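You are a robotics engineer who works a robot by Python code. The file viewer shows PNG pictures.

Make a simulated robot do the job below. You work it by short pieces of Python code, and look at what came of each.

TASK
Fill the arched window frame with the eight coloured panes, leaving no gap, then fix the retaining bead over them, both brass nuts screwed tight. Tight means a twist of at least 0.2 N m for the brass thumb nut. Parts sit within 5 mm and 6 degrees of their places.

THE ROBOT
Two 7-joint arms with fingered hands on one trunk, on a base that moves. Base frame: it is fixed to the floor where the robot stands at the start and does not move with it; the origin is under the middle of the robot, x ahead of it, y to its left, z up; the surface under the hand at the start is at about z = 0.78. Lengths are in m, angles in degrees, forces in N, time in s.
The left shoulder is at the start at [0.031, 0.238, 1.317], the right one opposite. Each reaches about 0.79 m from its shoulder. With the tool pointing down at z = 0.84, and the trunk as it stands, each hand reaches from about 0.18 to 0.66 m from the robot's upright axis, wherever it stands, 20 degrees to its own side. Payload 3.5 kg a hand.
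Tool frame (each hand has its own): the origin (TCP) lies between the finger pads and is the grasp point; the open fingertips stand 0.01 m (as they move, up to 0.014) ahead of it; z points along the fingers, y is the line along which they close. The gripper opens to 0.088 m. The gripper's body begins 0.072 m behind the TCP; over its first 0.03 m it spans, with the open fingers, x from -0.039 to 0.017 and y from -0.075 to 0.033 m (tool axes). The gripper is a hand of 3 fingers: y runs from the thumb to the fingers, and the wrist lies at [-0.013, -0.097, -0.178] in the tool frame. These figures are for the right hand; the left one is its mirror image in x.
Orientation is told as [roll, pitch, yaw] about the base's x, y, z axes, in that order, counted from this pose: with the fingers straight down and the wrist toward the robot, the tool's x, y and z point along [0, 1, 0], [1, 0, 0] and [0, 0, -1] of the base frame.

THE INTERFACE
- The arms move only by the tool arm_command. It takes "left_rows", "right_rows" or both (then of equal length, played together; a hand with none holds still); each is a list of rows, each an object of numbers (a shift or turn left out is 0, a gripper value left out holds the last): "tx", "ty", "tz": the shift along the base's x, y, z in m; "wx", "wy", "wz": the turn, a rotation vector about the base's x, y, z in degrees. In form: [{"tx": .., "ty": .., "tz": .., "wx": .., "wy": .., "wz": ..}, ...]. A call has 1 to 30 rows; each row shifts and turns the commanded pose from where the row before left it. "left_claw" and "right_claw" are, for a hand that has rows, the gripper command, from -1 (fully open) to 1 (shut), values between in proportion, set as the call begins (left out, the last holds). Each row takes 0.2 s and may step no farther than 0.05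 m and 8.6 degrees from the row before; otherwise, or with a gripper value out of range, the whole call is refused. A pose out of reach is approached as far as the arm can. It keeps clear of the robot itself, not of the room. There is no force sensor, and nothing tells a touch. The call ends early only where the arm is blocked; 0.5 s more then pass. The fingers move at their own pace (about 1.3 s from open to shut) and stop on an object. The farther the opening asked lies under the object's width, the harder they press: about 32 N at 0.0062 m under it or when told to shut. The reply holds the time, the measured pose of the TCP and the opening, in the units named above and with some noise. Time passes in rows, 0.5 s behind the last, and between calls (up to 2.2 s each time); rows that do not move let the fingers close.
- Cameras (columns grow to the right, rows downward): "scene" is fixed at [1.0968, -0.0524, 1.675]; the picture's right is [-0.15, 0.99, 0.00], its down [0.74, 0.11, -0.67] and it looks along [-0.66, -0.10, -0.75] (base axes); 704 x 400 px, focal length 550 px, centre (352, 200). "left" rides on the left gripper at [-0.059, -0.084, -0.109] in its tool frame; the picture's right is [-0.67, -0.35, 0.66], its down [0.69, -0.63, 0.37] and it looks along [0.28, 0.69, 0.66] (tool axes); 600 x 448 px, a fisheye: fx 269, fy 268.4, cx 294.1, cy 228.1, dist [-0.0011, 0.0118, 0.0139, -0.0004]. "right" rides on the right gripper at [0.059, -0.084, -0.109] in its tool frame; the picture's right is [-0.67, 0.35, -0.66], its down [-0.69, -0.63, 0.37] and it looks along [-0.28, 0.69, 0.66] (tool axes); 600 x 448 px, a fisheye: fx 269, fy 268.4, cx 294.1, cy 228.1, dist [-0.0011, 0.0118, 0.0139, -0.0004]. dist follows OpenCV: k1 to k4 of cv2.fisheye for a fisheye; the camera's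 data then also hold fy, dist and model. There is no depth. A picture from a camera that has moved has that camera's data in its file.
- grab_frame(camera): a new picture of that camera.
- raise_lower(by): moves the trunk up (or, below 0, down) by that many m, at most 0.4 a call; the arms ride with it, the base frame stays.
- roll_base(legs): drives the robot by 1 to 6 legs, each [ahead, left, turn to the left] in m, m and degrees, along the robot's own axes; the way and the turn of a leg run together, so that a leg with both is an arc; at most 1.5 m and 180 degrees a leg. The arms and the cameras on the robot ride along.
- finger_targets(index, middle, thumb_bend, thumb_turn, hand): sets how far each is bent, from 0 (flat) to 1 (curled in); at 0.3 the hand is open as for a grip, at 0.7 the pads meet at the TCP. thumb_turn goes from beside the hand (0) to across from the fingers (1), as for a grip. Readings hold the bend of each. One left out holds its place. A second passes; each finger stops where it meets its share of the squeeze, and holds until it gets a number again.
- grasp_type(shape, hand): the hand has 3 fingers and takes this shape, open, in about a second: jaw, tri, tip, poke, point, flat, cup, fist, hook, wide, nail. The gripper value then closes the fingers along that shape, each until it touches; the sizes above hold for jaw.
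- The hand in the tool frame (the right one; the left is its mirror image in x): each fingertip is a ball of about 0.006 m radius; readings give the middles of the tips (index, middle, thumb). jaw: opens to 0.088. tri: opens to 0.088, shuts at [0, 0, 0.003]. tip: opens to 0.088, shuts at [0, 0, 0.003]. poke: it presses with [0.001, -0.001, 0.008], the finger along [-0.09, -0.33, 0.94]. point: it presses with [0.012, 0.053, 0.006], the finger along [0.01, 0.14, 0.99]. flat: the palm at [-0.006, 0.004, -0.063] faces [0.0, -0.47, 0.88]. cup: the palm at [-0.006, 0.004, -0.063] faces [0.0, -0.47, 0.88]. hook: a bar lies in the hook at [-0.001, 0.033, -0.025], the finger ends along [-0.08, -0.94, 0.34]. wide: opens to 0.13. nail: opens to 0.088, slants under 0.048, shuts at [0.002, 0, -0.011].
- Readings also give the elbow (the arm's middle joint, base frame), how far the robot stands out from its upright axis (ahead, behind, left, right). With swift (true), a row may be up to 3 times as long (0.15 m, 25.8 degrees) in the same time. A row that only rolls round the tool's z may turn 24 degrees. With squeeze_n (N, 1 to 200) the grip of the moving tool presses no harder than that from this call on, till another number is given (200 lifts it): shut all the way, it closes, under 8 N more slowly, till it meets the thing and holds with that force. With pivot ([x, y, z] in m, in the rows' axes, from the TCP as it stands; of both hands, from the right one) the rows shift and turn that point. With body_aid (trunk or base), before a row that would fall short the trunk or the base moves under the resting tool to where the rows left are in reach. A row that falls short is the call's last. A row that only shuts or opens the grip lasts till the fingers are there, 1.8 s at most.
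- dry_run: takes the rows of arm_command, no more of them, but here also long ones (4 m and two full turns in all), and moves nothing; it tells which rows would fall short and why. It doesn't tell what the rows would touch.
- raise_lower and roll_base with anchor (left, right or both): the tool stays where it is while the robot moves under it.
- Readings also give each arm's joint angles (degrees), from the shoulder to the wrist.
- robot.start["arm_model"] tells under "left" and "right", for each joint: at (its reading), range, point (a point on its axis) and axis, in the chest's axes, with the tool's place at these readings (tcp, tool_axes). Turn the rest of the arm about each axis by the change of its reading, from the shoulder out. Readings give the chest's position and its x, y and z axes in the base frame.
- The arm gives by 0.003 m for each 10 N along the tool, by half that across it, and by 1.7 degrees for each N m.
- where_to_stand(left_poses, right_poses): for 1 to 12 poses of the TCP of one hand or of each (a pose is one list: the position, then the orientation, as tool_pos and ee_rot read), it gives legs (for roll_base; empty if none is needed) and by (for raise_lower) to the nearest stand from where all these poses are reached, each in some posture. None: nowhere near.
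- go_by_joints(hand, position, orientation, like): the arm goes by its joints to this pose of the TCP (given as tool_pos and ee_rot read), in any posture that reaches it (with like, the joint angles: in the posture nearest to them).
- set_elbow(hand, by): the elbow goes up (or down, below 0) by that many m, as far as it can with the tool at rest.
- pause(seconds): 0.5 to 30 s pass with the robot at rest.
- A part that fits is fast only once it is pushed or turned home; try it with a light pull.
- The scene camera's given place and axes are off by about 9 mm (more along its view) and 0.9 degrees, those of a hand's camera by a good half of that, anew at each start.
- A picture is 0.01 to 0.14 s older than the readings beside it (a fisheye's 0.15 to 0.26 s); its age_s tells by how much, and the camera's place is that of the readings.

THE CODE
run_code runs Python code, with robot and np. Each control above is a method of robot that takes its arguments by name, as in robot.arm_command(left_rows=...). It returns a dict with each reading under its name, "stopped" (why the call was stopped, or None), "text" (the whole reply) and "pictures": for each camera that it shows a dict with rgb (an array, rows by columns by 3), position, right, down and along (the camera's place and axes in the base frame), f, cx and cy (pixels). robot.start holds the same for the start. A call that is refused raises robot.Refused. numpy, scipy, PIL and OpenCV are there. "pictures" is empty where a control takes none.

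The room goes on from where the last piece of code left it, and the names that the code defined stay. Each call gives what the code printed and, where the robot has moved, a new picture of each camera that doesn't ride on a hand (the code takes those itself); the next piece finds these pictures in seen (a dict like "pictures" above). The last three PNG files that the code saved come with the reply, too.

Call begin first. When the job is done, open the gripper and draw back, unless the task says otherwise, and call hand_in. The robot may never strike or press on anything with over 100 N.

Request:
begin()

```text
The code runs in /workdir/runs/start0.
time: 0.0
left_tool_pos: [0.5651, 0.0738, 1.1135]
left_ee_rot: [0.0, -0.1, 0.0]
left_gripper_width: 0.0877
left_shape: jaw
left_bend: [0.3, 0.3, 0.3, 0.97]
left_fingertips: [[-0.005, 0.0492, 0.0016], [0.0093, 0.05, 0.0033], [-0.0002, -0.05, 0.001]]
left_joint angles: [58.5, 21.6, -36.5, 86.0, 61.8, -111.0, 84.0]
left_elbow: [0.2979, 0.282, 1.1835]
right_tool_pos: [0.3904, -0.2386, 1.1069]
right_ee_rot: [-0.1, -0.1, 0.1]
right_gripper_width: 0.0876
right_shape: jaw
right_bend: [0.3, 0.3, 0.3, 0.97]
right_fingertips: [[0.0044, 0.0491, 0.0018], [-0.0086, 0.0496, 0.0032], [-0.0007, -0.0497, 0.0013]]
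right_joint angles: [21.0, 0.3, 10.2, 135.0, 72.3, -160.9, 67.8]
right_elbow: [0.1485, -0.2408, 1.035]
trunk travel left (down, up): [-0.382, 0.073]
robot x, y, heading: [-0.0007, -0.0006, -0.0]
stands out: [0.629, 0.248, 0.363, 0.303]
chest position: [-0.0306, 0.0056, 1.3125]
chest axes: [[0.9999, 0.0001, -0.0124], [-0.0002, 1.0, -0.0046], [0.0124, 0.0046, 0.9999]]
at 0 s; pictures: scene
```

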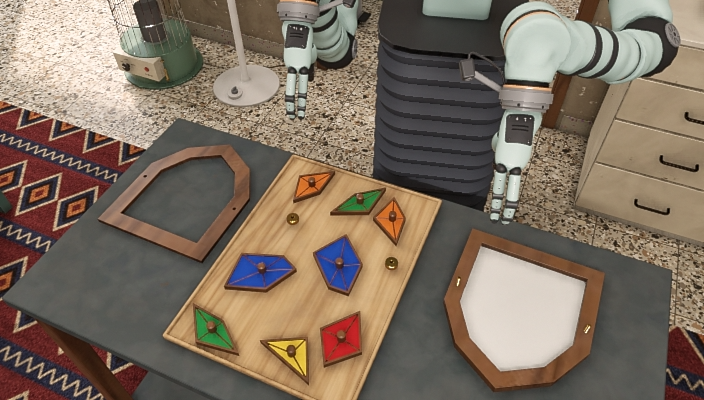

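```python
from PIL import Image
import cv2, json
print(robot.start.keys())
print(robot.start['arm_model'])
p=robot.start['pictures']['scene']
print({k:v for k,v in p.items() if k!='rgb'})
Image.fromarray(p['rgb']).resize((1408,800),Image.LANCZOS).save('scene.png')
for c in ['left','right']:
    r=robot.grab_frame(camera=c)
    q=r['pictures'][c]
    print({k:v for k,v in q.items() if k!='rgb'})
    Image.fromarray(q['rgb']).resize((1200,896),Image.LANCZOS).save(c+'.png')
print(r['text'])
```

```text
dict_keys(['stopped', 'text', 'time', 'left_tool_pos', 'left_ee_rot', 'left_gripper_width', 'left_shape', 'left_bend', 'left_fingertips', 'left_joint angles', 'left_elbow', 'right_tool_pos', 'right_ee_rot', 'right_gripper_width', 'right_shape', 'right_bend', 'right_fingertips', 'right_joint angles', 'right_elbow', 'trunk travel left (down, up)', 'robot x, y, heading', 'stands out', 'chest position', 'chest axes', 'pictures', 'arm_model'])
{'left': {'at': [58.47, 21.63, -36.49, 86.0, 61.81, -111.01, 83.98], 'range': [[-66.0, 170.0], [-23.0, 147.0], [-147.0, 147.0], [2.0, 144.0], [-164.0, 164.0], [-164.0, 164.0], [-172.0, 172.0]], 'point': [[0.0439, 0.167, -0.0029], [0.0609, 0.2315, 0.0064], [0.1375, 0.2524, -0.0366], [0.3297, 0.2788, -0.1241], [0.4007, 0.2188, -0.1005], [0.5016, 0.0738, -0.0194], [0.5351, 0.0742, -0.063]], 'axis': [[-0.0008, -0.954, -0.2999], [0.5253, -0.2556, 0.8116], [-0.8484, -0.2303, 0.4766], [-0.26, -0.6029, -0.7543], [-0.5191, 0.7459, -0.4173], [-0.9874, -0.0895, -0.1303], [-0.6104, -0.0068, 0.7921]], 'slides': [False, False, False, False, False, False, False], 'tcp': [0.6004, 0.0626, -0.1963], 'tool_axes': [[0.0001, 1.0, 0.0087], [1.0, -0.0002, 0.0108], [0.0108, 0.0087, -0.9999]]}, 'right': {'at': [20.98, 0.34, 10.23, 135.03, 72.25, -160.94, 67.76], 'range':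 [[-66.0, 170.0], [-23.0, 147.0], [-147.0, 147.0], [2.0, 144.0], [-164.0, 164.0], [-164.0, 164.0], [-172.0, 172.0]], 'point': [[0.0439, -0.179, -0.0045], [0.051, -0.246, -0.0036], [0.0817, -0.2445, -0.0885], [0.1805, -0.243, -0.277], [0.2452, -0.25, -0.2066], [0.3274, -0.2626, -0.0308], [0.361, -0.2622, -0.0744]], 'axis': [[0.0009, -0.9567, 0.2911], [-0.9347, -0.1043, -0.3398], [0.3399, 0.0171, -0.9403], [-0.0637, -0.9971, -0.0412], [0.4227, -0.0644, 0.904], [0.9402, -0.3285, 0.0903], [0.6103, 0.0063, -0.7922]], 'slides': [False, False, False, False, False, False, False], 'tcp': [0.4262, -0.2485, -0.2075], 'tool_axes': [[0.0001, 1.0, 0.008], [1.0, -0.0002, 0.0106], [0.0106, 0.008, -0.9999]]}}
{'position': array([ 1.0968, -0.0524,  1.675 ]), 'right': array([-0.15  ,  0.9887,  0.    ]), 'down': array([ 0.7378,  0.112 , -0.6656]), 'along': array([-0.6581, -0.0999, -0.7463]), 'f': 549.5, 'cx': 352.0, 'cy': 200.0, 'age_s': 0.115}
{'position': array([0.4813, 0.0132, 1.222 ]), 'right': array([-0.3479, -0.6699, -0.6559]), 'down': array([-0.629 ,  0.6856, -0.3665]), 'along': array([ 0.6951,  0.2851, -0.6599]), 'f': 269.0, 'cx': 294.1, 'cy': 228.1, 'fy': 268.4, 'dist': array([-0.0011,  0.0118,  0.0139, -0.0004]), 'model': 'fisheye', 'age_s': 0.208}
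{'position': array([ 0.3063, -0.179 ,  1.2172]), 'right': array([ 0.347 , -0.6688,  0.6576]), 'down': array([-0.6299, -0.6857, -0.365 ]), 'along': array([ 0.6949, -0.2874, -0.6592]), 'f': 269.0, 'cx': 294.1, 'cy': 228.1, 'fy': 268.4, 'dist': array([-0.0011,  0.0118,  0.0139, -0.0004]), 'model': 'fisheye', 'age_s': 0.231}
taken
at 0 s; pictures: scene.png, left.png, right.png
```

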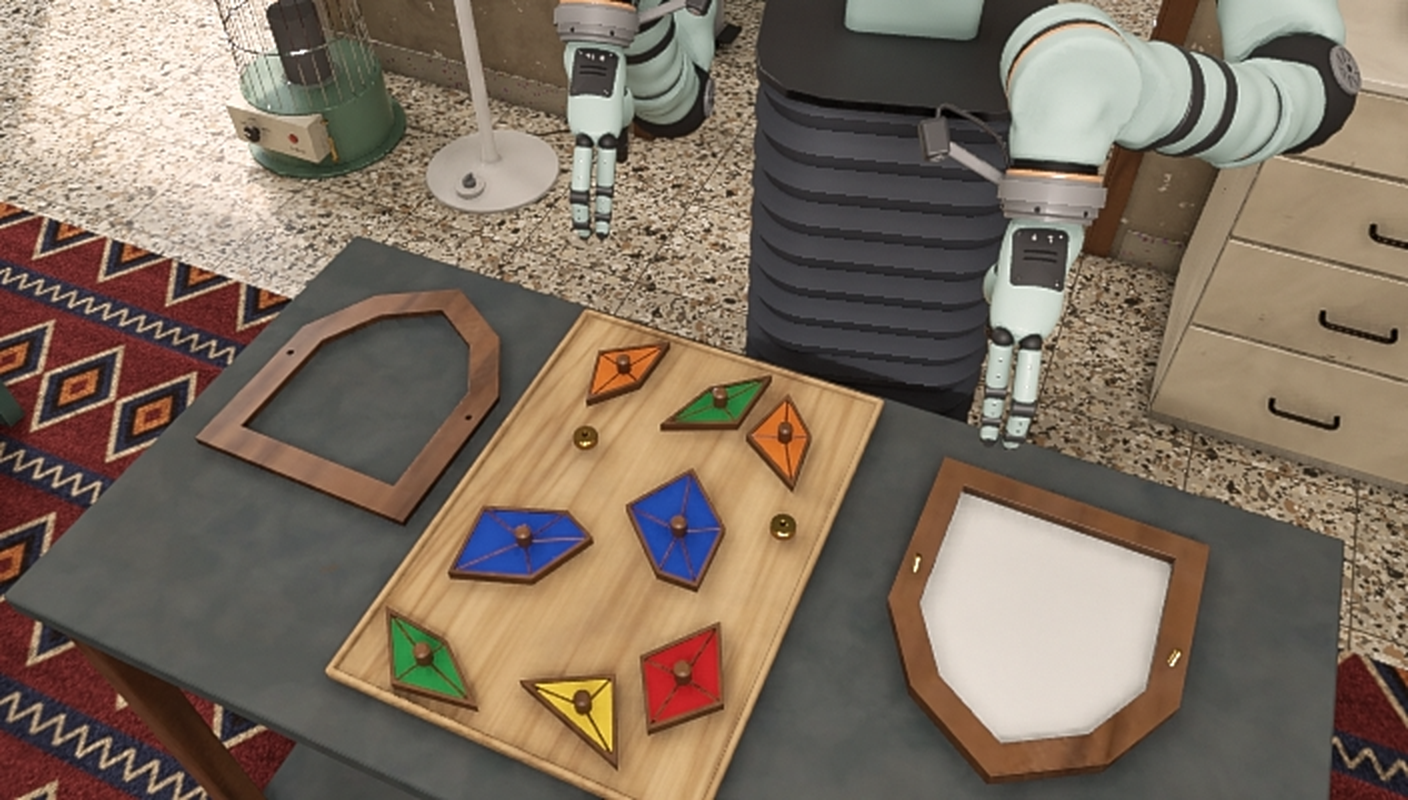

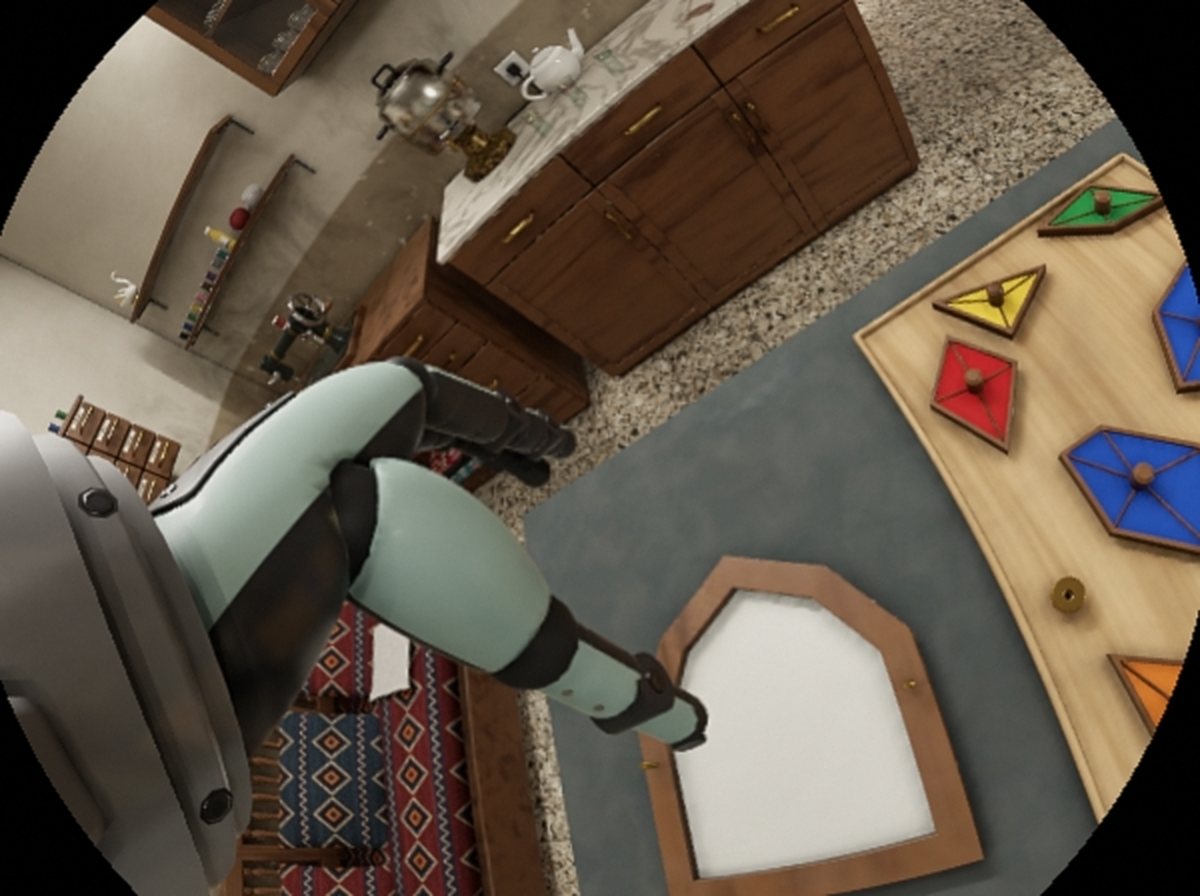

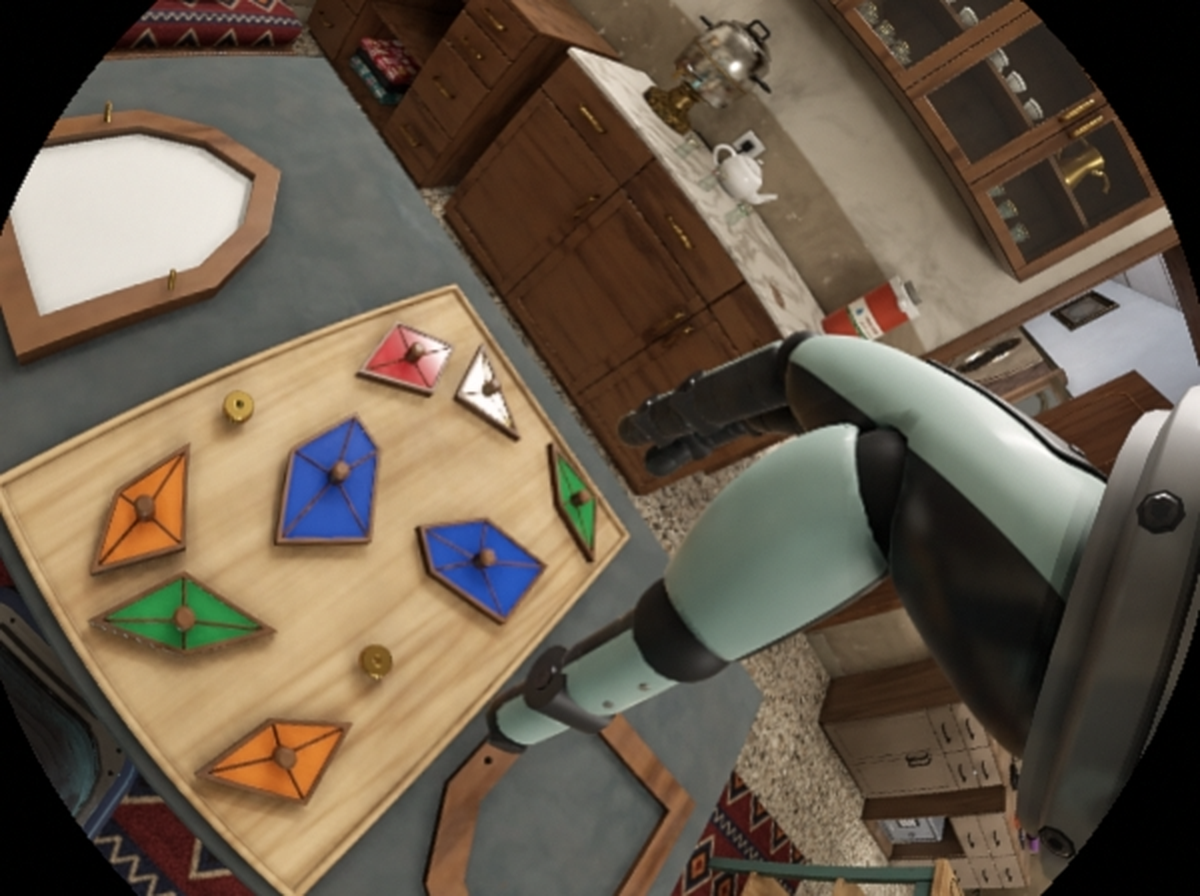

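```python
lib = r'''
import numpy as np, cv2, pickle, os
from PIL import Image, ImageDraw
from scipy.spatial.transform import Rotation as Rot
R0=np.array([[0,1,0],[1,0,0],[0,0,-1]],float).T
def rotm(rpy): return Rot.from_euler('xyz',rpy,degrees=True).as_matrix()@R0
def rpy_of(R): return Rot.from_matrix(R@R0.T).as_euler('xyz',degrees=True)
def camR(p): 
    M=np.stack([p['right'],p['down'],p['along']],1)
    u,s,vt=np.linalg.svd(M); return u@vt
def proj(p,P):
    P=np.asarray(P,float); c=(P-np.asarray(p['position']))@camR(p)
    if p.get('model')=='fisheye':
        r=np.hypot(c[...,0],c[...,1]); th=np.arctan2(r,c[...,2]); k=p['dist']
        td=th*(1+k[0]*th**2+k[1]*th**4+k[2]*th**6+k[3]*th**8); s=td/np.maximum(r,1e-12)
        return np.stack([p['cx']+p['f']*c[...,0]*s,p['cy']+p['fy']*c[...,1]*s],-1)
    return np.stack([p['cx']+p['f']*c[...,0]/c[...,2],p['cy']+p['f']*c[...,1]/c[...,2]],-1)
def ray(p,uv):
    uv=np.asarray(uv,float)
    x=(uv[...,0]-p['cx'])/p['f']; y=(uv[...,1]-p['cy'])/p.get('fy',p['f'])
    if p.get('model')=='fisheye':
        td=np.hypot(x,y); th=td.copy(); k=p['dist']
        for i in range(20):
            f=th*(1+k[0]*th**2+k[1]*th**4+k[2]*th**6+k[3]*th**8)-td
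            df=1+3*k[0]*th**2+5*k[1]*th**4+7*k[2]*th**6+9*k[3]*th**8
            th=th-f/df
        s=np.sin(th)/np.maximum(td,1e-12); d=np.stack([x*s,y*s,np.cos(th)],-1)
    else:
        d=np.stack([x,y,np.ones_like(x)],-1); d/=np.linalg.norm(d,axis=-1,keepdims=True)
    return d@camR(p).T
def hit(p,uv,z):
    d=ray(p,uv); o=np.asarray(p['position']); t=(z-o[2])/d[...,2]
    return o+d*t[...,None]
def ortho(p,x0,x1,y0,y1,z,res=0.0005,grid=None):
    # picture up = +x, picture left = +y
    xs=np.arange(x1,x0,-res); ys=np.arange(y1,y0,-res)
    X,Y=np.meshgrid(xs,ys,indexing='ij'); P=np.stack([X,Y,np.full_like(X,z)],-1)
    uv=proj(p,P).astype(np.float32)
    im=cv2.remap(p['rgb'],uv[...,0],uv[...,1],cv2.INTER_CUBIC)
    if grid:
        im=im.copy(); ov=im.copy()
        for x in np.arange(np.ceil(x0/grid)*grid,x1,grid):
            r=int(round((x1-x)/res)); cv2.line(ov,(0,r),(im.shape[1],r),(0,255,255),1)
        for y in np.arange(np.ceil(y0/grid)*grid,y1,grid):
            c=int(round((y1-y)/res)); cv2.line(ov,(c,0),(c,im.shape[0]),(0,255,255),1)
        im=cv2.addWeighted(ov,0.35,im,0.65,0)
        for x in np.arange(np.ceil(x0/grid)*grid,x1,grid):
            r=int(round((x1-x)/res)); cv2.putText(im,'%.3f'%x,(2,r-2),0,0.4,(255,255,0),1)
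        for y in np.arange(np.ceil(y0/grid)*grid,y1,grid):
            c=int(round((y1-y)/res)); cv2.putText(im,'%.3f'%y,(c+2,12),0,0.4,(255,255,0),1)
    return im
def save(im,name,s=1):
    I=Image.fromarray(im)
    if s!=1: I=I.resize((int(I.width*s),int(I.height*s)),Image.LANCZOS)
    I.save(name)
def tri(ps,uvs):
    A=np.zeros((3,3)); b=np.zeros(3)
    for p,uv in zip(ps,uvs):
        d=ray(p,np.array(uv,float)); M=np.eye(3)-np.outer(d,d); A+=M; b+=M@np.asarray(p['position'])
    X=np.linalg.solve(A,b)
    return X,[float(np.linalg.norm(proj(p,X)-uv)) for p,uv in zip(ps,uvs)]
'''
open('lib.py','w').write(lib); exec(lib)
np.set_printoptions(precision=4,suppress=True,linewidth=160)
S0=robot.start['pictures']['scene']
r=robot.grab_frame(camera='left'); L0=r['pictures']['left']; print(r.keys())
Rr0=robot.grab_frame(camera='right')['pictures']['right']
save(ortho(S0,0.15,0.85,-0.7,0.5,0.79,0.001,0.1),'o1.png')
save(ortho(L0,0.15,0.85,-0.7,0.5,0.79,0.001,0.1),'o2.png')
save(ortho(Rr0,0.15,0.85,-0.7,0.5,0.79,0.001,0.1),'o3.png')
```

```text
dict_keys(['stopped', 'text', 'taken', 'pictures'])
at 0 s; pictures: o1.png, o2.png, o3.png
```

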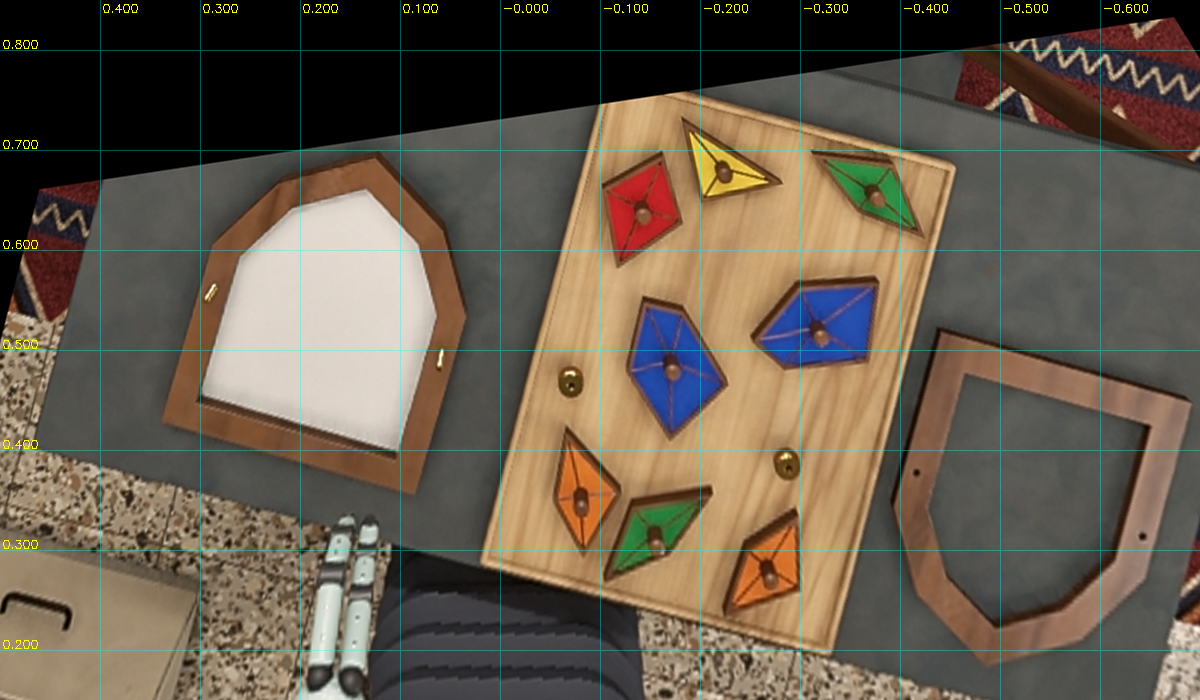

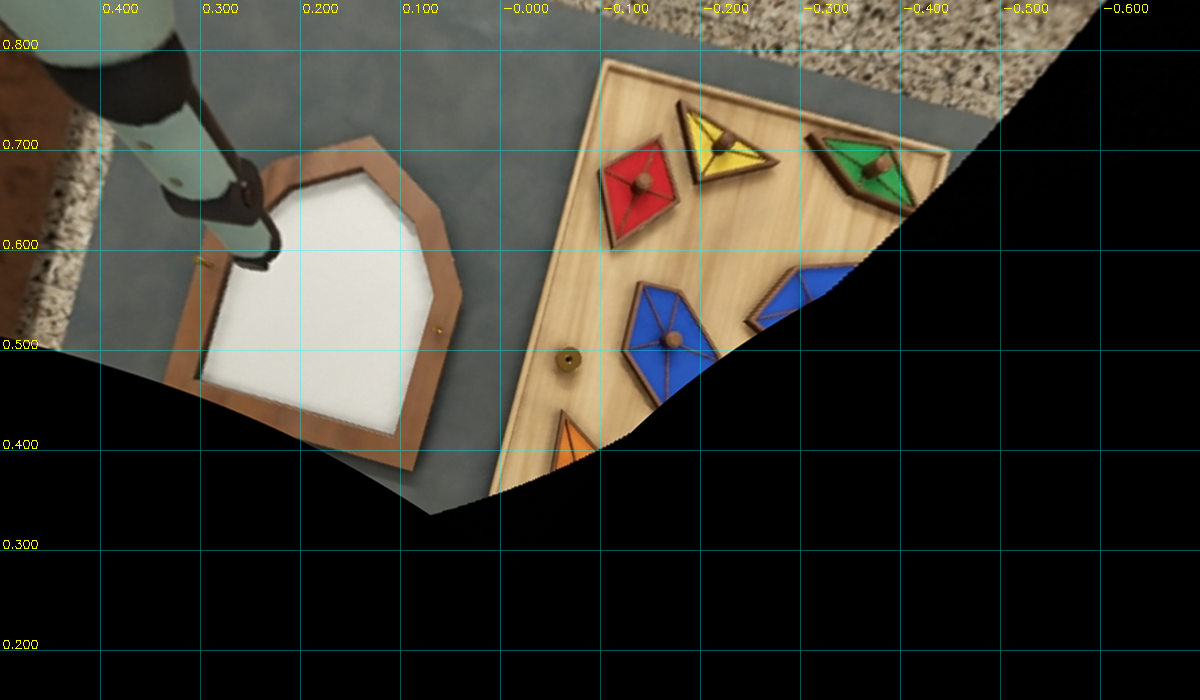

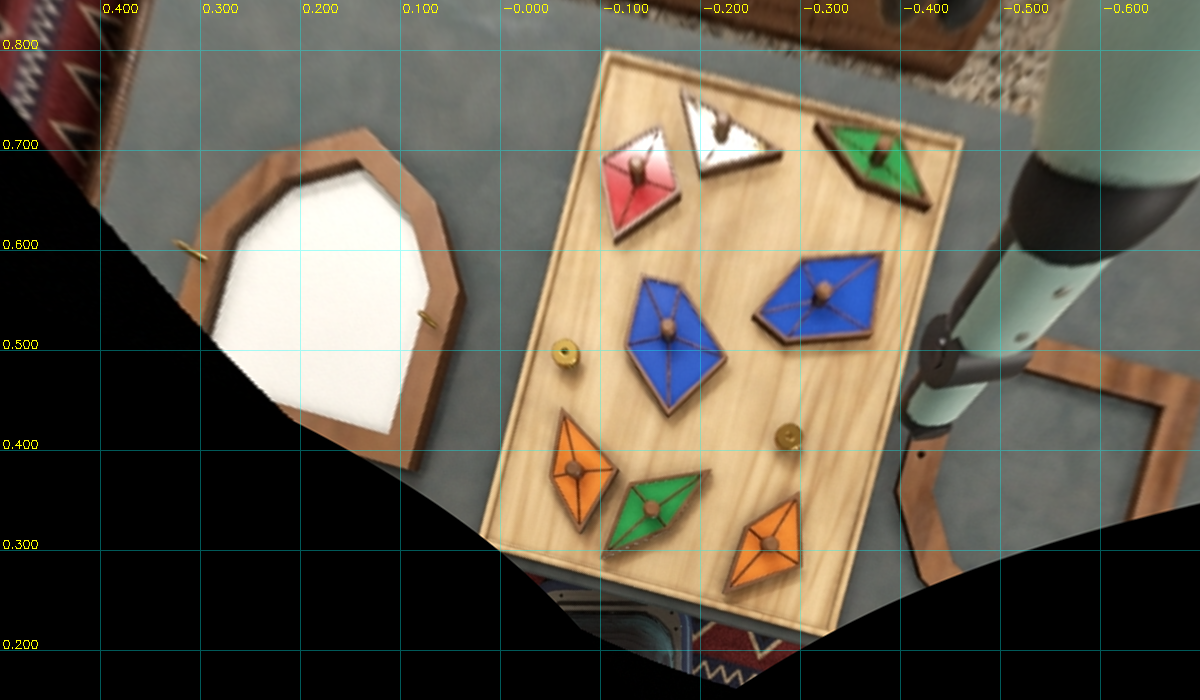

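```python
lib2 = r'''
from scipy.optimize import least_squares
AM=robot.start['arm_model']
def fk(h,q,full=False):
    m=AM[h]; R=np.eye(3); t=np.zeros(3); pts=[]; axs=[]
    for i in range(7):
        a=np.array(m['axis'][i]); a=a/np.linalg.norm(a); p=np.array(m['point'][i])
        pts.append(R@p+t); axs.append(R@a)
        th=np.radians(q[i]-m['at'][i]); K=np.array([[0,-a[2],a[1]],[a[2],0,-a[0]],[-a[1],a[0],0]])
        Ri=np.eye(3)+np.sin(th)*K+(1-np.cos(th))*K@K
        t=R@(p-Ri@p)+t; R=R@Ri
    P=R@np.array(m['tcp'])+t; T=R@np.array(m['tool_axes']).T
    if full: return P,T,np.array(pts),np.array(axs)
    return P,T
def ik(h,P,T,q0,cp,cR,margin=3,it=60):
    Pc=cR.T@(np.asarray(P)-cp); Tc=cR.T@T
    rg=np.array(AM[h]['range']); lo=rg[:,0]+margin; hi=rg[:,1]-margin
    q=np.clip(np.array(q0,float),lo,hi)
    for k in range(it):
        p,t,pts,axs=fk(h,q,True)
        e=np.r_[Pc-p,0.3*Rot.from_matrix(Tc@t.T).as_rotvec()]
        if np.linalg.norm(e)<2e-4: break
        J=np.vstack([np.cross(axs,p-pts).T,0.3*axs.T])
        act=np.ones(7,bool)
        for _ in range(3):
            Ja=J*act
            dq=np.degrees(Ja.T@np.linalg.solve(Ja@Ja.T+1e-4*np.eye(6),e))
            bad=((q<=lo)&(dq<0))|((q>=hi)&(dq>0))
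            if not bad.any(): break
            act&=~bad
        m=np.abs(dq).max()
        if m>15: dq*=15/m
        q=np.clip(q+dq,lo,hi)
    return q,float(np.linalg.norm(e))
'''
open('lib2.py','w').write(lib2); exec(lib2)
st=robot.start
cp=np.array(st['chest position']); cR=np.array(st['chest axes']).T
import time
t0=time.time()
def yawrange(h,P,cp,cR,q0):
    # continuous range from a start yaw
    best=None
    for y0 in ([0,30,60,-30] if h=='right' else [0,-30,-60,30]):
        q,e=ik(h,P,rotm([0,0,y0]),q0,cp,cR,it=150)
        if e<1e-3: best=(y0,q);break
    if best is None: return None
    out=[]
    for s in (-1,1):
        y,q=best
        while abs(y)<270:
            q2,e=ik(h,P,rotm([0,0,y+s*10]),q,cp,cR)
            if e>1e-3: break
            y+=s*10;q=q2
        out.append(y)
    return out
for dz in (0,-0.12,-0.22):
    print('dz',dz)
    for name,P in dict(frame_c=(0.55,0.18),frame_top=(0.66,0.15),frame_bl=(0.49,0.25),yel=(0.71,-0.22),grn=(0.69,-0.37),blue=(0.51,-0.165),org=(0.30,-0.27),org1=(0.38,-0.075),bead=(0.36,-0.53)).items():
        print(name,[ (h,yawrange(h,np.array([*P,0.83]),cp+[0,0,dz],cR,st[h+'_joint angles'])) for h in ('left','right')])
print(time.time()-t0)
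```

```text
dz 0
frame_c [('left', [-70, 70]), ('right', None)]
frame_top [('left', None), ('right', None)]
frame_bl [('left', [-100, 120]), ('right', None)]
yel [('left', None), ('right', None)]
grn [('left', None), ('right', None)]
blue [('left', None), ('right', [-90, 90])]
org [('left', None), ('right', [-130, 270])]
org1 [('left', [-130, 50]), ('right', [-90, 270])]
bead [('left', None), ('right', [-170, 70])]
dz -0.12
frame_c [('left', [-100, 100]), ('right', None)]
frame_top [('left', [-30, 30]), ('right', None)]
frame_bl [('left', [-270, 140]), ('right', None)]
yel [('left', None), ('right', None)]
grn [('left', None), ('right', None)]
blue [('left', [-70, 0]), ('right', [-120, 130])]
org [('left', [-120, -30]), ('right', [-110, 270])]
org1 [('left', [-190, 50]), ('right', [-70, 270])]
bead [('left', None), ('right', [-190, 230])]
dz -0.22
frame_c [('left', [-120, 120]), ('right', [0, 60])]
frame_top [('left', [-50, 50]), ('right', None)]
frame_bl [('left', [-150, 130]), ('right', [20, 60])]
yel [('left', None), ('right', [-20, 0])]
grn [('left', None), ('right', [-40, 0])]
blue [('left', [-90, 20]), ('right', [-100, 170])]
org [('left', [-140, -10]), ('right', [40, 270])]
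org1 [('left', [-200, 20]), ('right', [-40, 270])]
bead [('left', None), ('right', [-190, 110])]
11.529011249542236
at 0 s; pictures: none, as the robot has not moved
```

```python
r=robot.raise_lower(by=-0.10); print(r['text'])
```

```text
time: 1.8
left_tool_pos: [0.5662, 0.0717, 1.0154]
left_ee_rot: [-0.1, -0.2, 0.0]
left_gripper_width: 0.0877
left_shape: jaw
left_bend: [0.3, 0.3, 0.3, 0.97]
left_fingertips: [[-0.005, 0.0492, 0.0016], [0.0093, 0.05, 0.0033], [-0.0002, -0.05, 0.001]]
left_joint angles: [54.3, 12.7, -22.8, 92.2, 54.9, -123.1, 80.0]
left_elbow: [0.2969, 0.2474, 1.0332]
right_tool_pos: [0.3912, -0.2368, 1.0077]
right_ee_rot: [-0.2, -0.2, 0.1]
right_gripper_width: 0.0877
right_shape: jaw
right_bend: [0.3, 0.3, 0.3, 0.97]
right_fingertips: [[0.0044, 0.0491, 0.0018], [-0.0086, 0.0496, 0.0032], [-0.0007, -0.0497, 0.0013]]
right_joint angles: [21.8, 37.0, -5.8, 139.7, 85.3, -141.2, 91.9]
right_elbow: [0.1587, -0.4087, 0.9835]
trunk travel left (down, up): [-0.282, 0.173]
robot x, y, heading: [-0.0006, -0.0006, -0.0]
stands out: [0.629, 0.247, 0.319, 0.477]
chest position: [-0.0096, 0.004, 1.2105]
chest axes: [[0.997, -0.0001, -0.0777], [-0.0002, 1.0, -0.0037], [0.0777, 0.0037, 0.997]]
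at 2 s; pictures: scene
```

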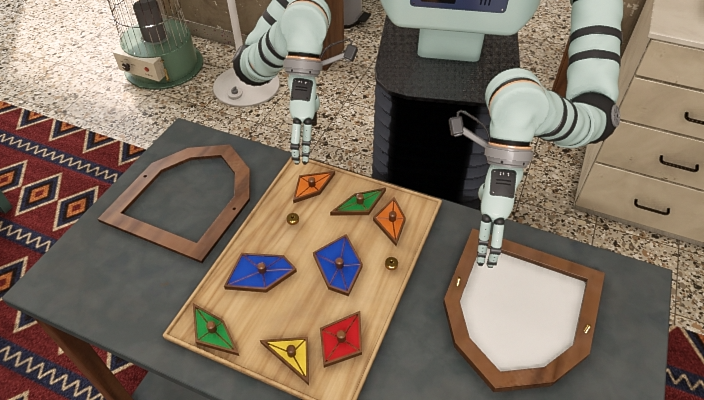

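```python
lib3 = r'''
ST={'r':None}
PICS=[]
def upd(r):
    if 'left_tool_pos' in r: ST['r']=r
    return r
def pose(h):
    r=ST['r']; return np.array(r[h+'_tool_pos'],float),rotm(r[h+'_ee_rot'])
def mkrows(dp,rv,step=0.04,astep=8.0,n=None):
    dp=np.asarray(dp,float); rv=np.asarray(rv,float)
    if n is None: n=max(1,int(np.ceil(np.linalg.norm(dp)/step-1e-9)),int(np.ceil(np.linalg.norm(rv)/astep-1e-9)))
    d=dp/n; w=rv/n
    return [dict(tx=float(d[0]),ty=float(d[1]),tz=float(d[2]),wx=float(w[0]),wy=float(w[1]),wz=float(w[2])) for i in range(n)]
def cmd(h,rows,claw=None,**kw):
    r=None
    for i in range(0,len(rows),30):
        a={h+'_rows':rows[i:i+30]}
        if claw is not None: a[h+'_claw']=float(claw)
        r=upd(robot.arm_command(**a,**kw))
        if r['stopped']: print('STOPPED',r['stopped']); break
    return r
def rel(h,dp=(0,0,0),rv=(0,0,0),step=0.04,astep=8.0,claw=None,n=None,**kw):
    return cmd(h,mkrows(dp,rv,step,astep,n),claw,**kw)
def delta(h,P,rpy):
    p,R=pose(h)
    dp=np.zeros(3) if P is None else np.asarray(P,float)-p
    rv=np.zeros(3) if rpy is None else Rot.from_matrix(rotm(rpy)@R.T).as_rotvec(degrees=True)
    return dp,rv
def goto(h,P,rpy=None,step=0.04,astep=8.0,claw=None,**kw):
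    dp,rv=delta(h,P,rpy)
    return rel(h,dp,rv,step,astep,claw,**kw)
def dry(h,P,rpy=None):
    dp,rv=delta(h,P,rpy)
    rows=mkrows(dp,rv)
    if len(rows)>30: rows=mkrows(dp,rv,n=30)
    return robot.dry_run(**{h+'_rows':rows})['text']
def show(h):
    r=ST['r']; print(h,r[h+'_tool_pos'],r[h+'_ee_rot'],'w',r[h+'_gripper_width'],'q',r[h+'_joint angles'],'elb',r[h+'_elbow'],'t',r['time'])
def snap(h,tag=''):
    p=robot.grab_frame(camera=h)['pictures'][h]
    p=dict(p); p['hand']=h; p['tag']=tag
    if h!='scene':
        p['tp'],p['tR']=pose(h)
    p['id']=len(PICS); PICS.append(p); return p
'''
open('lib3.py','w').write(lib3); exec(lib3)
upd(r)
print(dry('right',[0.42,-0.22,0.98],[0,0,0]))
r=goto('right',[0.42,-0.22,0.98],[0,0,0]); print(r['text']); print(r['pictures'].keys())
p=snap('right'); save(p['rgb'],'a.png',2)
save(ortho(p,0.15,0.85,-0.7,0.4,0.79,0.001,0.1),'o1.png')
```

```text
every row is in reach
right fingertips at the last pose, as now bent (base frame): [[0.471, -0.218, 0.974], [0.472, -0.232, 0.973], [0.372, -0.223, 0.975]]
time: 3.7
left_tool_pos: [0.565, 0.0728, 1.0146]
left_ee_rot: [-0.1, -0.1, 0.0]
left_gripper_width: 0.0877
left_shape: jaw
left_bend: [0.3, 0.3, 0.3, 0.97]
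left_fingertips: [[-0.005, 0.0492, 0.0016], [0.0093, 0.05, 0.0033], [-0.0002, -0.05, 0.001]]
left_joint angles: [54.4, 12.8, -22.8, 92.1, 54.9, -123.0, 79.9]
left_elbow: [0.2954, 0.2474, 1.0377]
right_tool_pos: [0.4213, -0.2231, 0.9746]
right_ee_rot: [-0.1, -0.1, 0.1]
right_gripper_width: 0.0875
right_shape: jaw
right_bend: [0.3, 0.3, 0.3, 0.97]
right_fingertips: [[0.0044, 0.0491, 0.0018], [-0.0086, 0.0496, 0.0032], [-0.0007, -0.0497, 0.0013]]
right_joint angles: [21.7, 31.6, -9.6, 132.2, 70.4, -130.9, 80.4]
right_elbow: [0.1556, -0.3813, 0.9656]
right joints allow a turn about the tool's z of: [20.0, -170.0]
trunk travel left (down, up): [-0.282, 0.173]
robot x, y, heading: [-0.0008, -0.0005, -0.0]
stands out: [0.629, 0.247, 0.32, 0.45]
chest position: [-0.0087, 0.0052, 1.2104]
chest axes: [[0.9969, -0.0001, -0.0783], [-0.0002, 1.0, -0.0042], [0.0783, 0.0042, 0.9969]]
dict_keys([])
at 4 s; pictures: scene, a.png, o1.png
```

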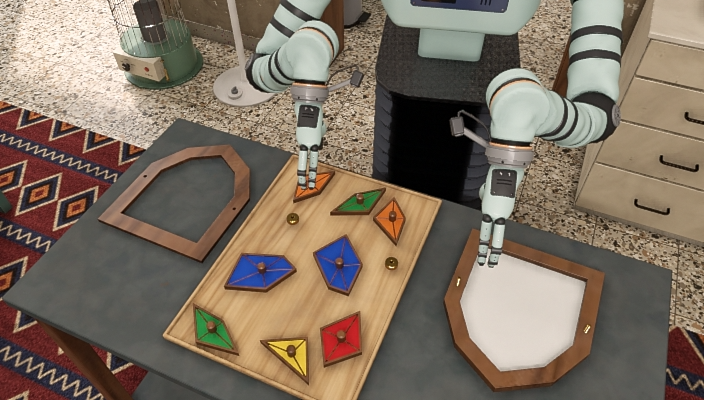

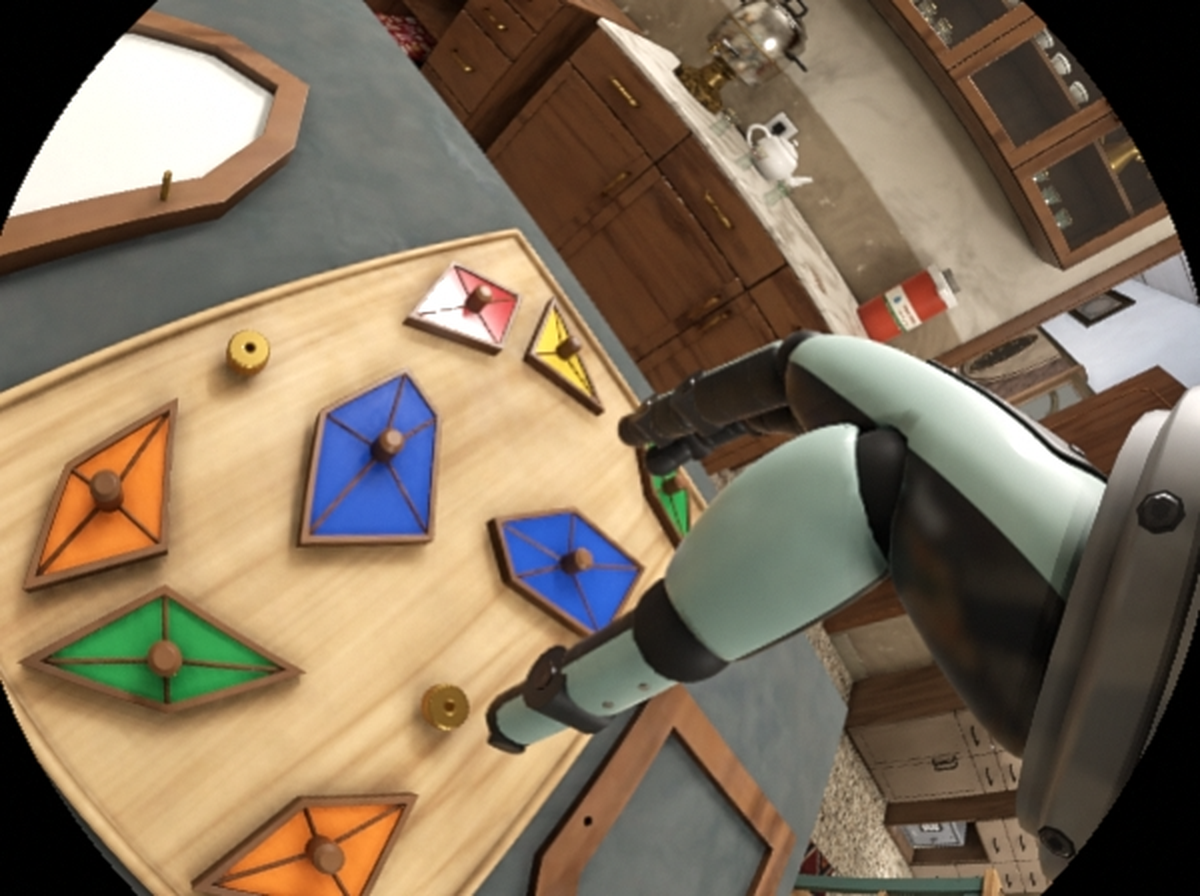

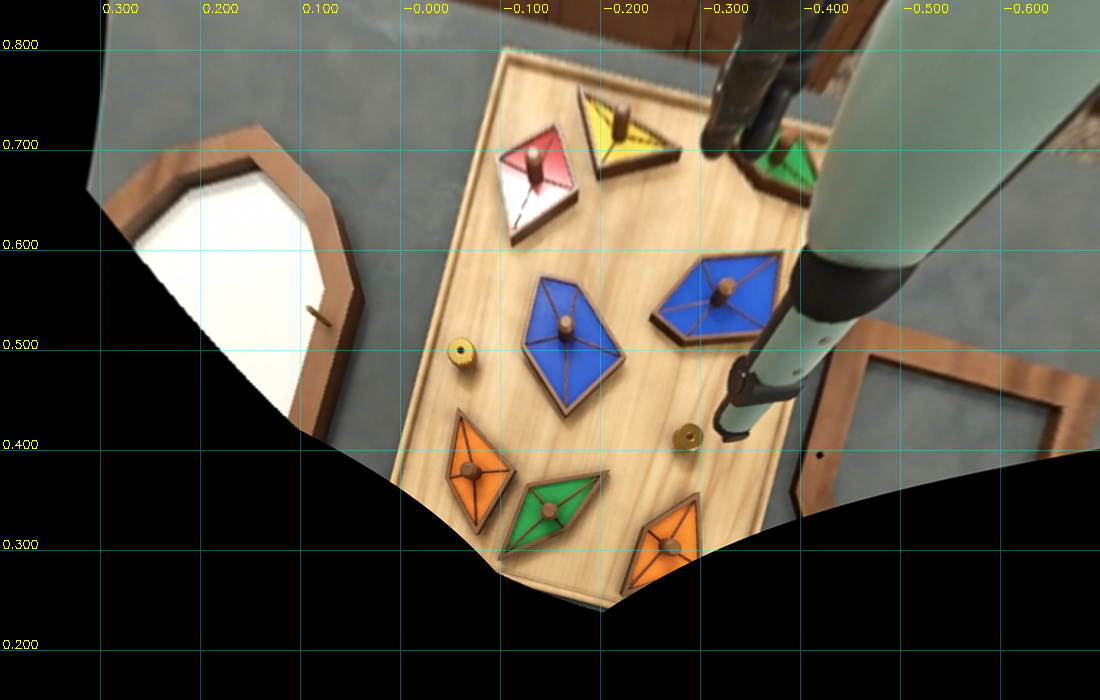

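```python
def look(h,P,rpy,tag=''):
    t=dry(h,P,rpy)
    if not t.startswith('every row'): print('skip',P,rpy,t[:300]); return None
    goto(h,P,rpy); upd(robot.pause(seconds=0.6)); show(h)
    return snap(h,tag)
for P,y in [((0.55,0.22,0.96),0),((0.58,0.26,0.92),-30),((0.52,0.20,0.92),-60),((0.50,0.20,0.92),-90),((0.56,0.20,0.90),-30),((0.62,0.20,0.92),0),((0.55,0.17,0.92),30),((0.52,0.22,0.92),60),((0.50,0.28,0.96),0)]:
    look('left',P,[0,0,y],'cal')
ims=[p['rgb'] for p in PICS if p['hand']=='left']
def sheet(ims,n=3):
    ims=list(ims)
    while len(ims)%n: ims.append(np.zeros_like(ims[0]))
    return np.vstack([np.hstack(ims[i:i+n]) for i in range(0,len(ims),n)])
save(sheet(ims),'a.png')
```

```text
left [0.55, 0.2155, 0.9551] [-0.1, -0.1, 0.0] w 0.0877 q [37.8, 28.3, -15.1, 101.3, 56.5, -109.0, 63.6] elb [0.2339, 0.3534, 0.996] t 6.2
left [0.58, 0.2633, 0.9203] [0.1, -0.1, -29.8] w 0.0877 q [39.0, 35.2, -12.0, 83.1, 74.0, -87.1, 13.7] elb [0.2366, 0.3806, 1.0184] t 8.2
left [0.5219, 0.201, 0.9223] [0.2, -0.2, -60.2] w 0.0877 q [37.7, 35.7, -16.1, 89.9, 93.4, -95.1, -4.3] elb [0.229, 0.3855, 1.0165] t 10.1
left [0.4999, 0.2001, 0.9195] [0.1, 0.3, -90.0] w 0.0877 q [42.7, 35.9, -18.9, 80.7, 114.2, -110.1, -26.6] elb [0.2488, 0.3792, 1.0326] t 11.8
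left [0.561, 0.2009, 0.8988] [-0.1, 0.0, -30.0] w 0.0877 q [37.0, 30.3, -17.5, 88.5, 66.6, -85.9, 21.5] elb [0.2294, 0.3627, 1.0023] t 14.5
left [0.6188, 0.1979, 0.9228] [0.0, -0.1, -0.2] w 0.0877 q [46.4, 23.0, -18.0, 78.7, 46.5, -92.0, 52.9] elb [0.2726, 0.3138, 1.0162] t 16.2
left [0.5504, 0.169, 0.919] [-0.1, 0.4, 30.3] w 0.0877 q [39.0, 10.1, -16.9, 93.0, 33.7, -123.8, 94.5] elb [0.2355, 0.2569, 0.9748] t 18.1
left [0.5191, 0.221, 0.921] [0.0, -0.4, 59.9] w 0.0877 q [36.6, 2.2, -7.8, 93.5, 26.4, -143.6, 119.1] elb [0.2231, 0.2263, 0.9627] t 20.5
left [0.4992, 0.2803, 0.9584] [-0.2, 0.3, -0.2] w 0.0877 q [27.2, 32.7, -4.9, 112.6, 63.9, -113.9, 60.1] elb [0.1812, 0.3873, 0.9803] t 23.1
at 23 s; pictures: scene, a.png
```

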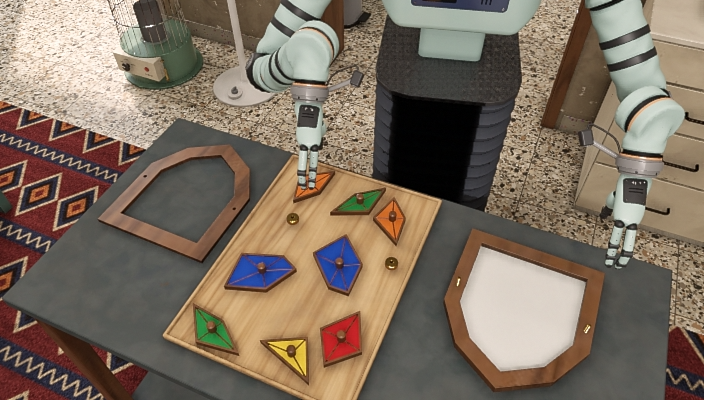

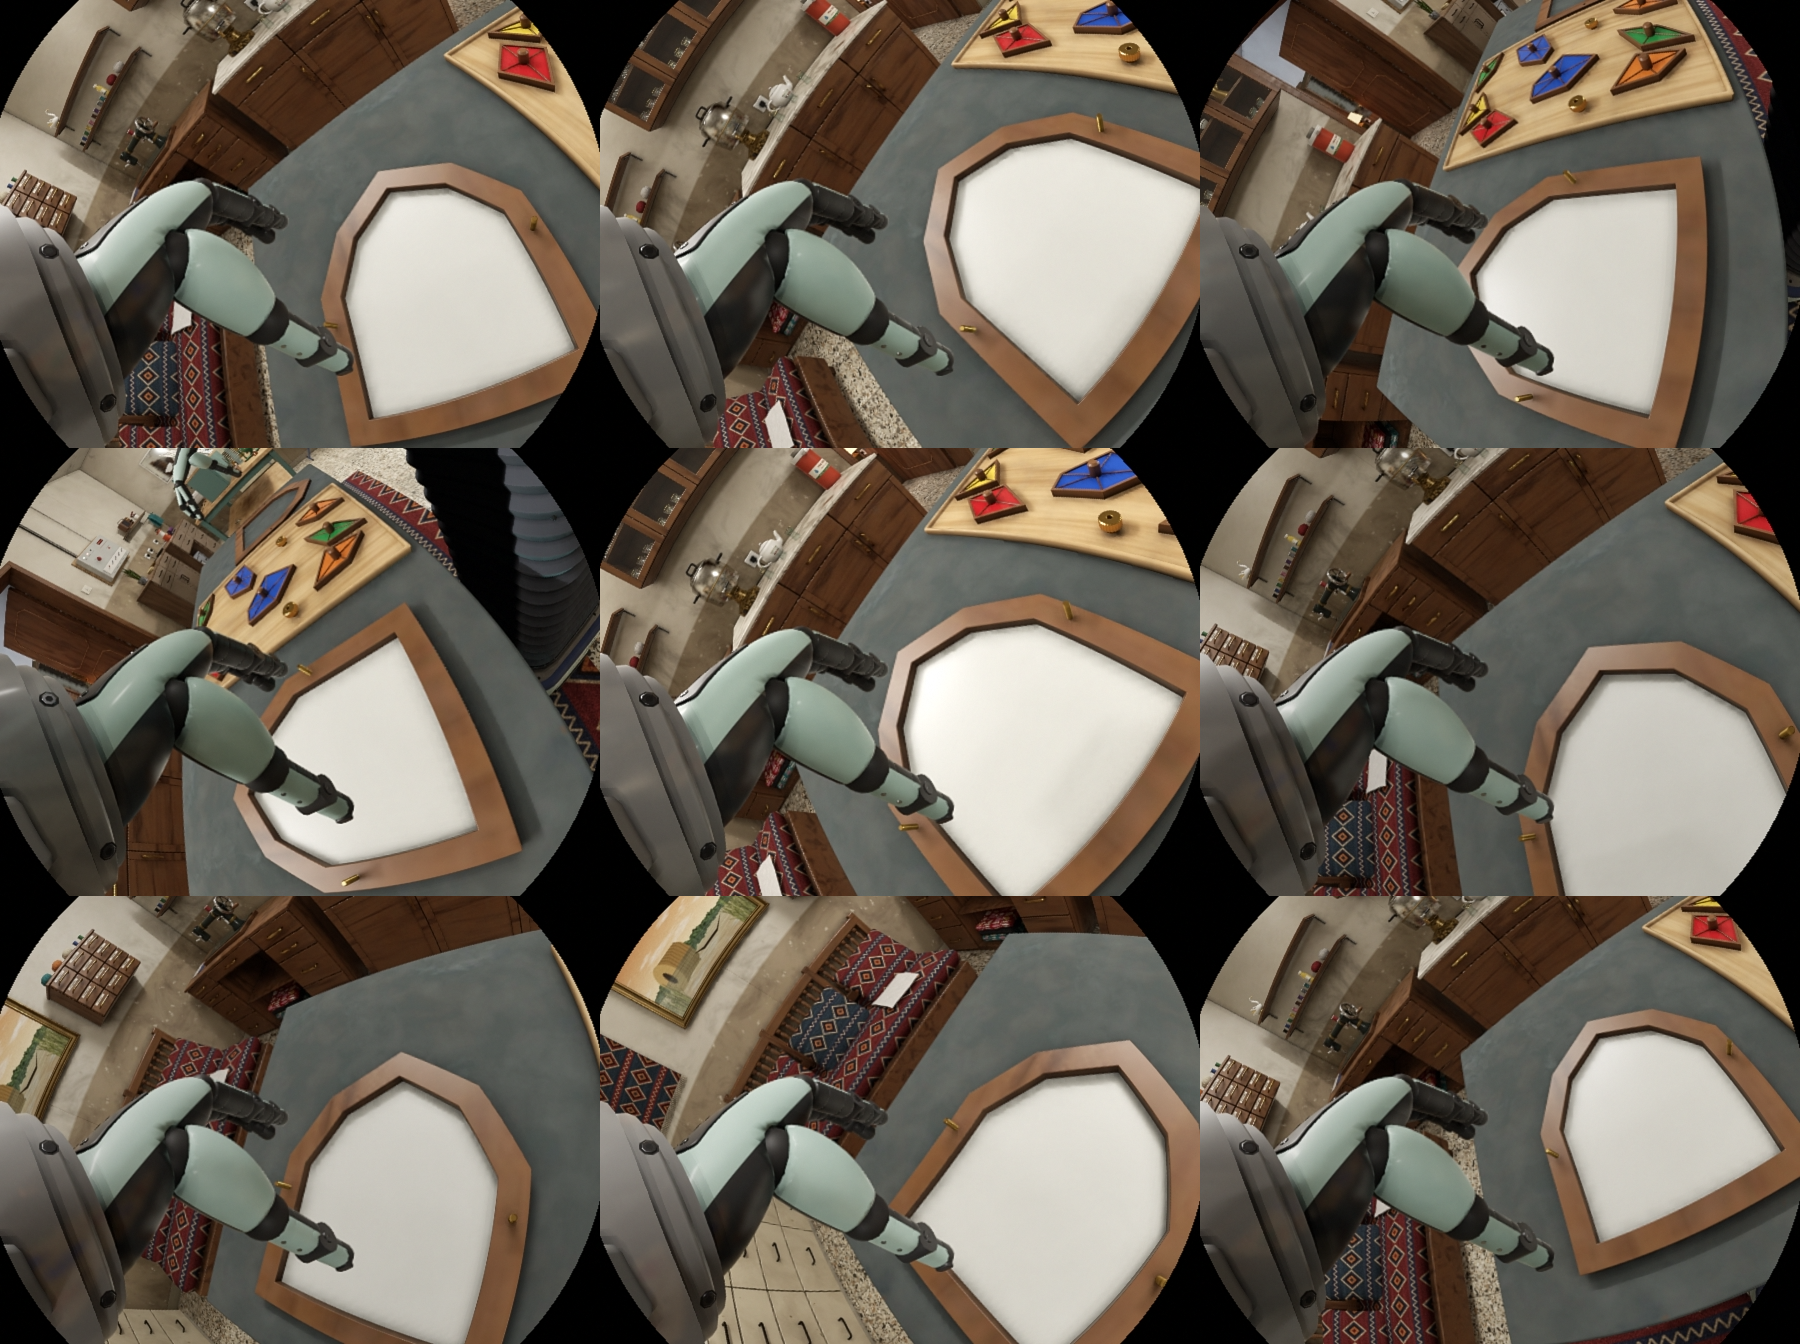

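```python
for i in range(5):
    r=upd(robot.pause(seconds=0.5)); print(r['left_tool_pos'],r['left_ee_rot'],r['right_tool_pos'],r['right_ee_rot'],r['chest position'],r['robot x, y, heading'])
n0=len(PICS)
for P,y in [((0.42,-0.25,0.92),0),((0.40,-0.25,0.92),-30),((0.40,-0.30,0.92),-60),((0.36,-0.50,0.94),-60),((0.42,-0.58,0.94),-20),((0.42,-0.30,0.92),0),((0.42,-0.22,0.92),40),((0.45,-0.15,0.92),80),((0.55,-0.18,0.92),40),((0.62,-0.22,0.92),10),((0.62,-0.33,0.92),-10),((0.56,-0.34,0.92),-40)]:
    look('right',P,[0,0,y],'cal')
save(sheet([p['rgb'] for p in PICS[n0:]]),'a.png')
```

```text
[0.4993, 0.2801, 0.9584] [-0.2, 0.3, -0.2] [0.4207, -0.2234, 0.9762] [-0.1, -0.1, 0.1] [-0.0104, 0.0059, 1.2118] [-0.0008, -0.0005, -0.0]
[0.4992, 0.2801, 0.9584] [-0.2, 0.3, -0.2] [0.4207, -0.2234, 0.9762] [-0.1, -0.1, 0.1] [-0.0104, 0.0059, 1.2118] [-0.0008, -0.0005, -0.0]
[0.4992, 0.2801, 0.9584] [-0.2, 0.3, -0.2] [0.4207, -0.2234, 0.9762] [-0.1, -0.1, 0.1] [-0.0104, 0.0059, 1.2118] [-0.0008, -0.0005, -0.0]
[0.4992, 0.2801, 0.9584] [-0.2, 0.3, -0.2] [0.4207, -0.2234, 0.9762] [-0.1, -0.1, 0.1] [-0.0104, 0.0059, 1.2118] [-0.0008, -0.0005, -0.0]
[0.4992, 0.2801, 0.9584] [-0.2, 0.3, -0.2] [0.4207, -0.2234, 0.9762] [-0.1, -0.1, 0.1] [-0.0104, 0.0059, 1.2118] [-0.0008, -0.0005, -0.0]
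right [0.4207, -0.2491, 0.9181] [0.3, 0.1, 0.0] w 0.0875 q [12.4, 33.4, -9.3, 127.3, 57.1, -109.8, 64.9] elb [0.1078, -0.3962, 0.9562] t 27.7
right [0.3996, -0.2515, 0.9203] [-0.1, 0.2, -30.4] w 0.0875 q [12.3, 17.7, -10.5, 130.4, 45.5, -138.5, 96.0] elb [0.1078, -0.3248, 0.9199] t 30.3
right [0.3988, -0.3, 0.9208] [-0.1, 0.0, -59.8] w 0.0875 q [15.1, 5.3, -0.8, 124.7, 33.3, -151.9, 110.7] elb [0.1232, -0.2636, 0.9137] t 32.1
right [0.3616, -0.498, 0.9416] [0.4, -0.2, -59.7] w 0.0875 q [5.8, 29.4, 25.0, 121.0, 52.2, -132.4, 90.7] elb [0.0704, -0.3968, 0.9483] t 34.3
right [0.418, -0.5783, 0.9397] [-0.5, 0.1, -20.5] w 0.0875 q [6.6, 47.1, 28.2, 93.7, 68.5, -93.3, 32.3] elb [0.0768, -0.4661, 1.0095] t 36.3
right [0.4241, -0.3039, 0.9182] [0.1, -0.1, 0.1] w 0.0875 q [9.0, 33.4, 1.3, 124.3, 60.8, -106.4, 53.2] elb [0.0962, -0.4048, 0.9562] t 38.8
right [0.4198, -0.2199, 0.922] [-0.3, 0.1, 40.1] w 0.0875 q [15.3, 36.3, -6.3, 120.4, 80.7, -100.2, 22.3] elb [0.1244, -0.4096, 0.9705] t 41.0
right [0.4496, -0.1496, 0.9203] [0.5, -0.1, 80.0] w 0.0875 q [32.6, 32.5, -16.1, 100.3, 103.9, -107.2, -8.6] elb [0.2088, -0.3765, 0.9953] t 43.1
right [0.5493, -0.1791, 0.92] [0.0, 0.1, 40.2] w 0.0875 q [37.2, 27.8, -12.7, 90.3, 74.2, -93.6, 13.3] elb [0.2319, -0.348, 0.9967] t 45.4
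right [0.6194, -0.2188, 0.918] [-0.1, 0.2, 9.9] w 0.0875 q [44.2, 24.0, -10.9, 76.7, 52.2, -88.1, 33.9] elb [0.2635, -0.3271, 1.0155] t 47.2
right [0.6208, -0.3303, 0.9191] [0.1, -0.1, -10.1] w 0.0875 q [41.4, 29.6, -4.4, 74.9, 46.3, -88.6, 44.6] elb [0.2477, -0.3561, 1.0168] t 49.0
right [0.5589, -0.3396, 0.9229] [0.0, -0.2, -39.9] w 0.0875 q [34.1, 20.5, 1.5, 91.4, 32.8, -114.4, 79.4] elb [0.2202, -0.3253, 0.9772] t 50.8
at 51 s; pictures: scene, a.png
```

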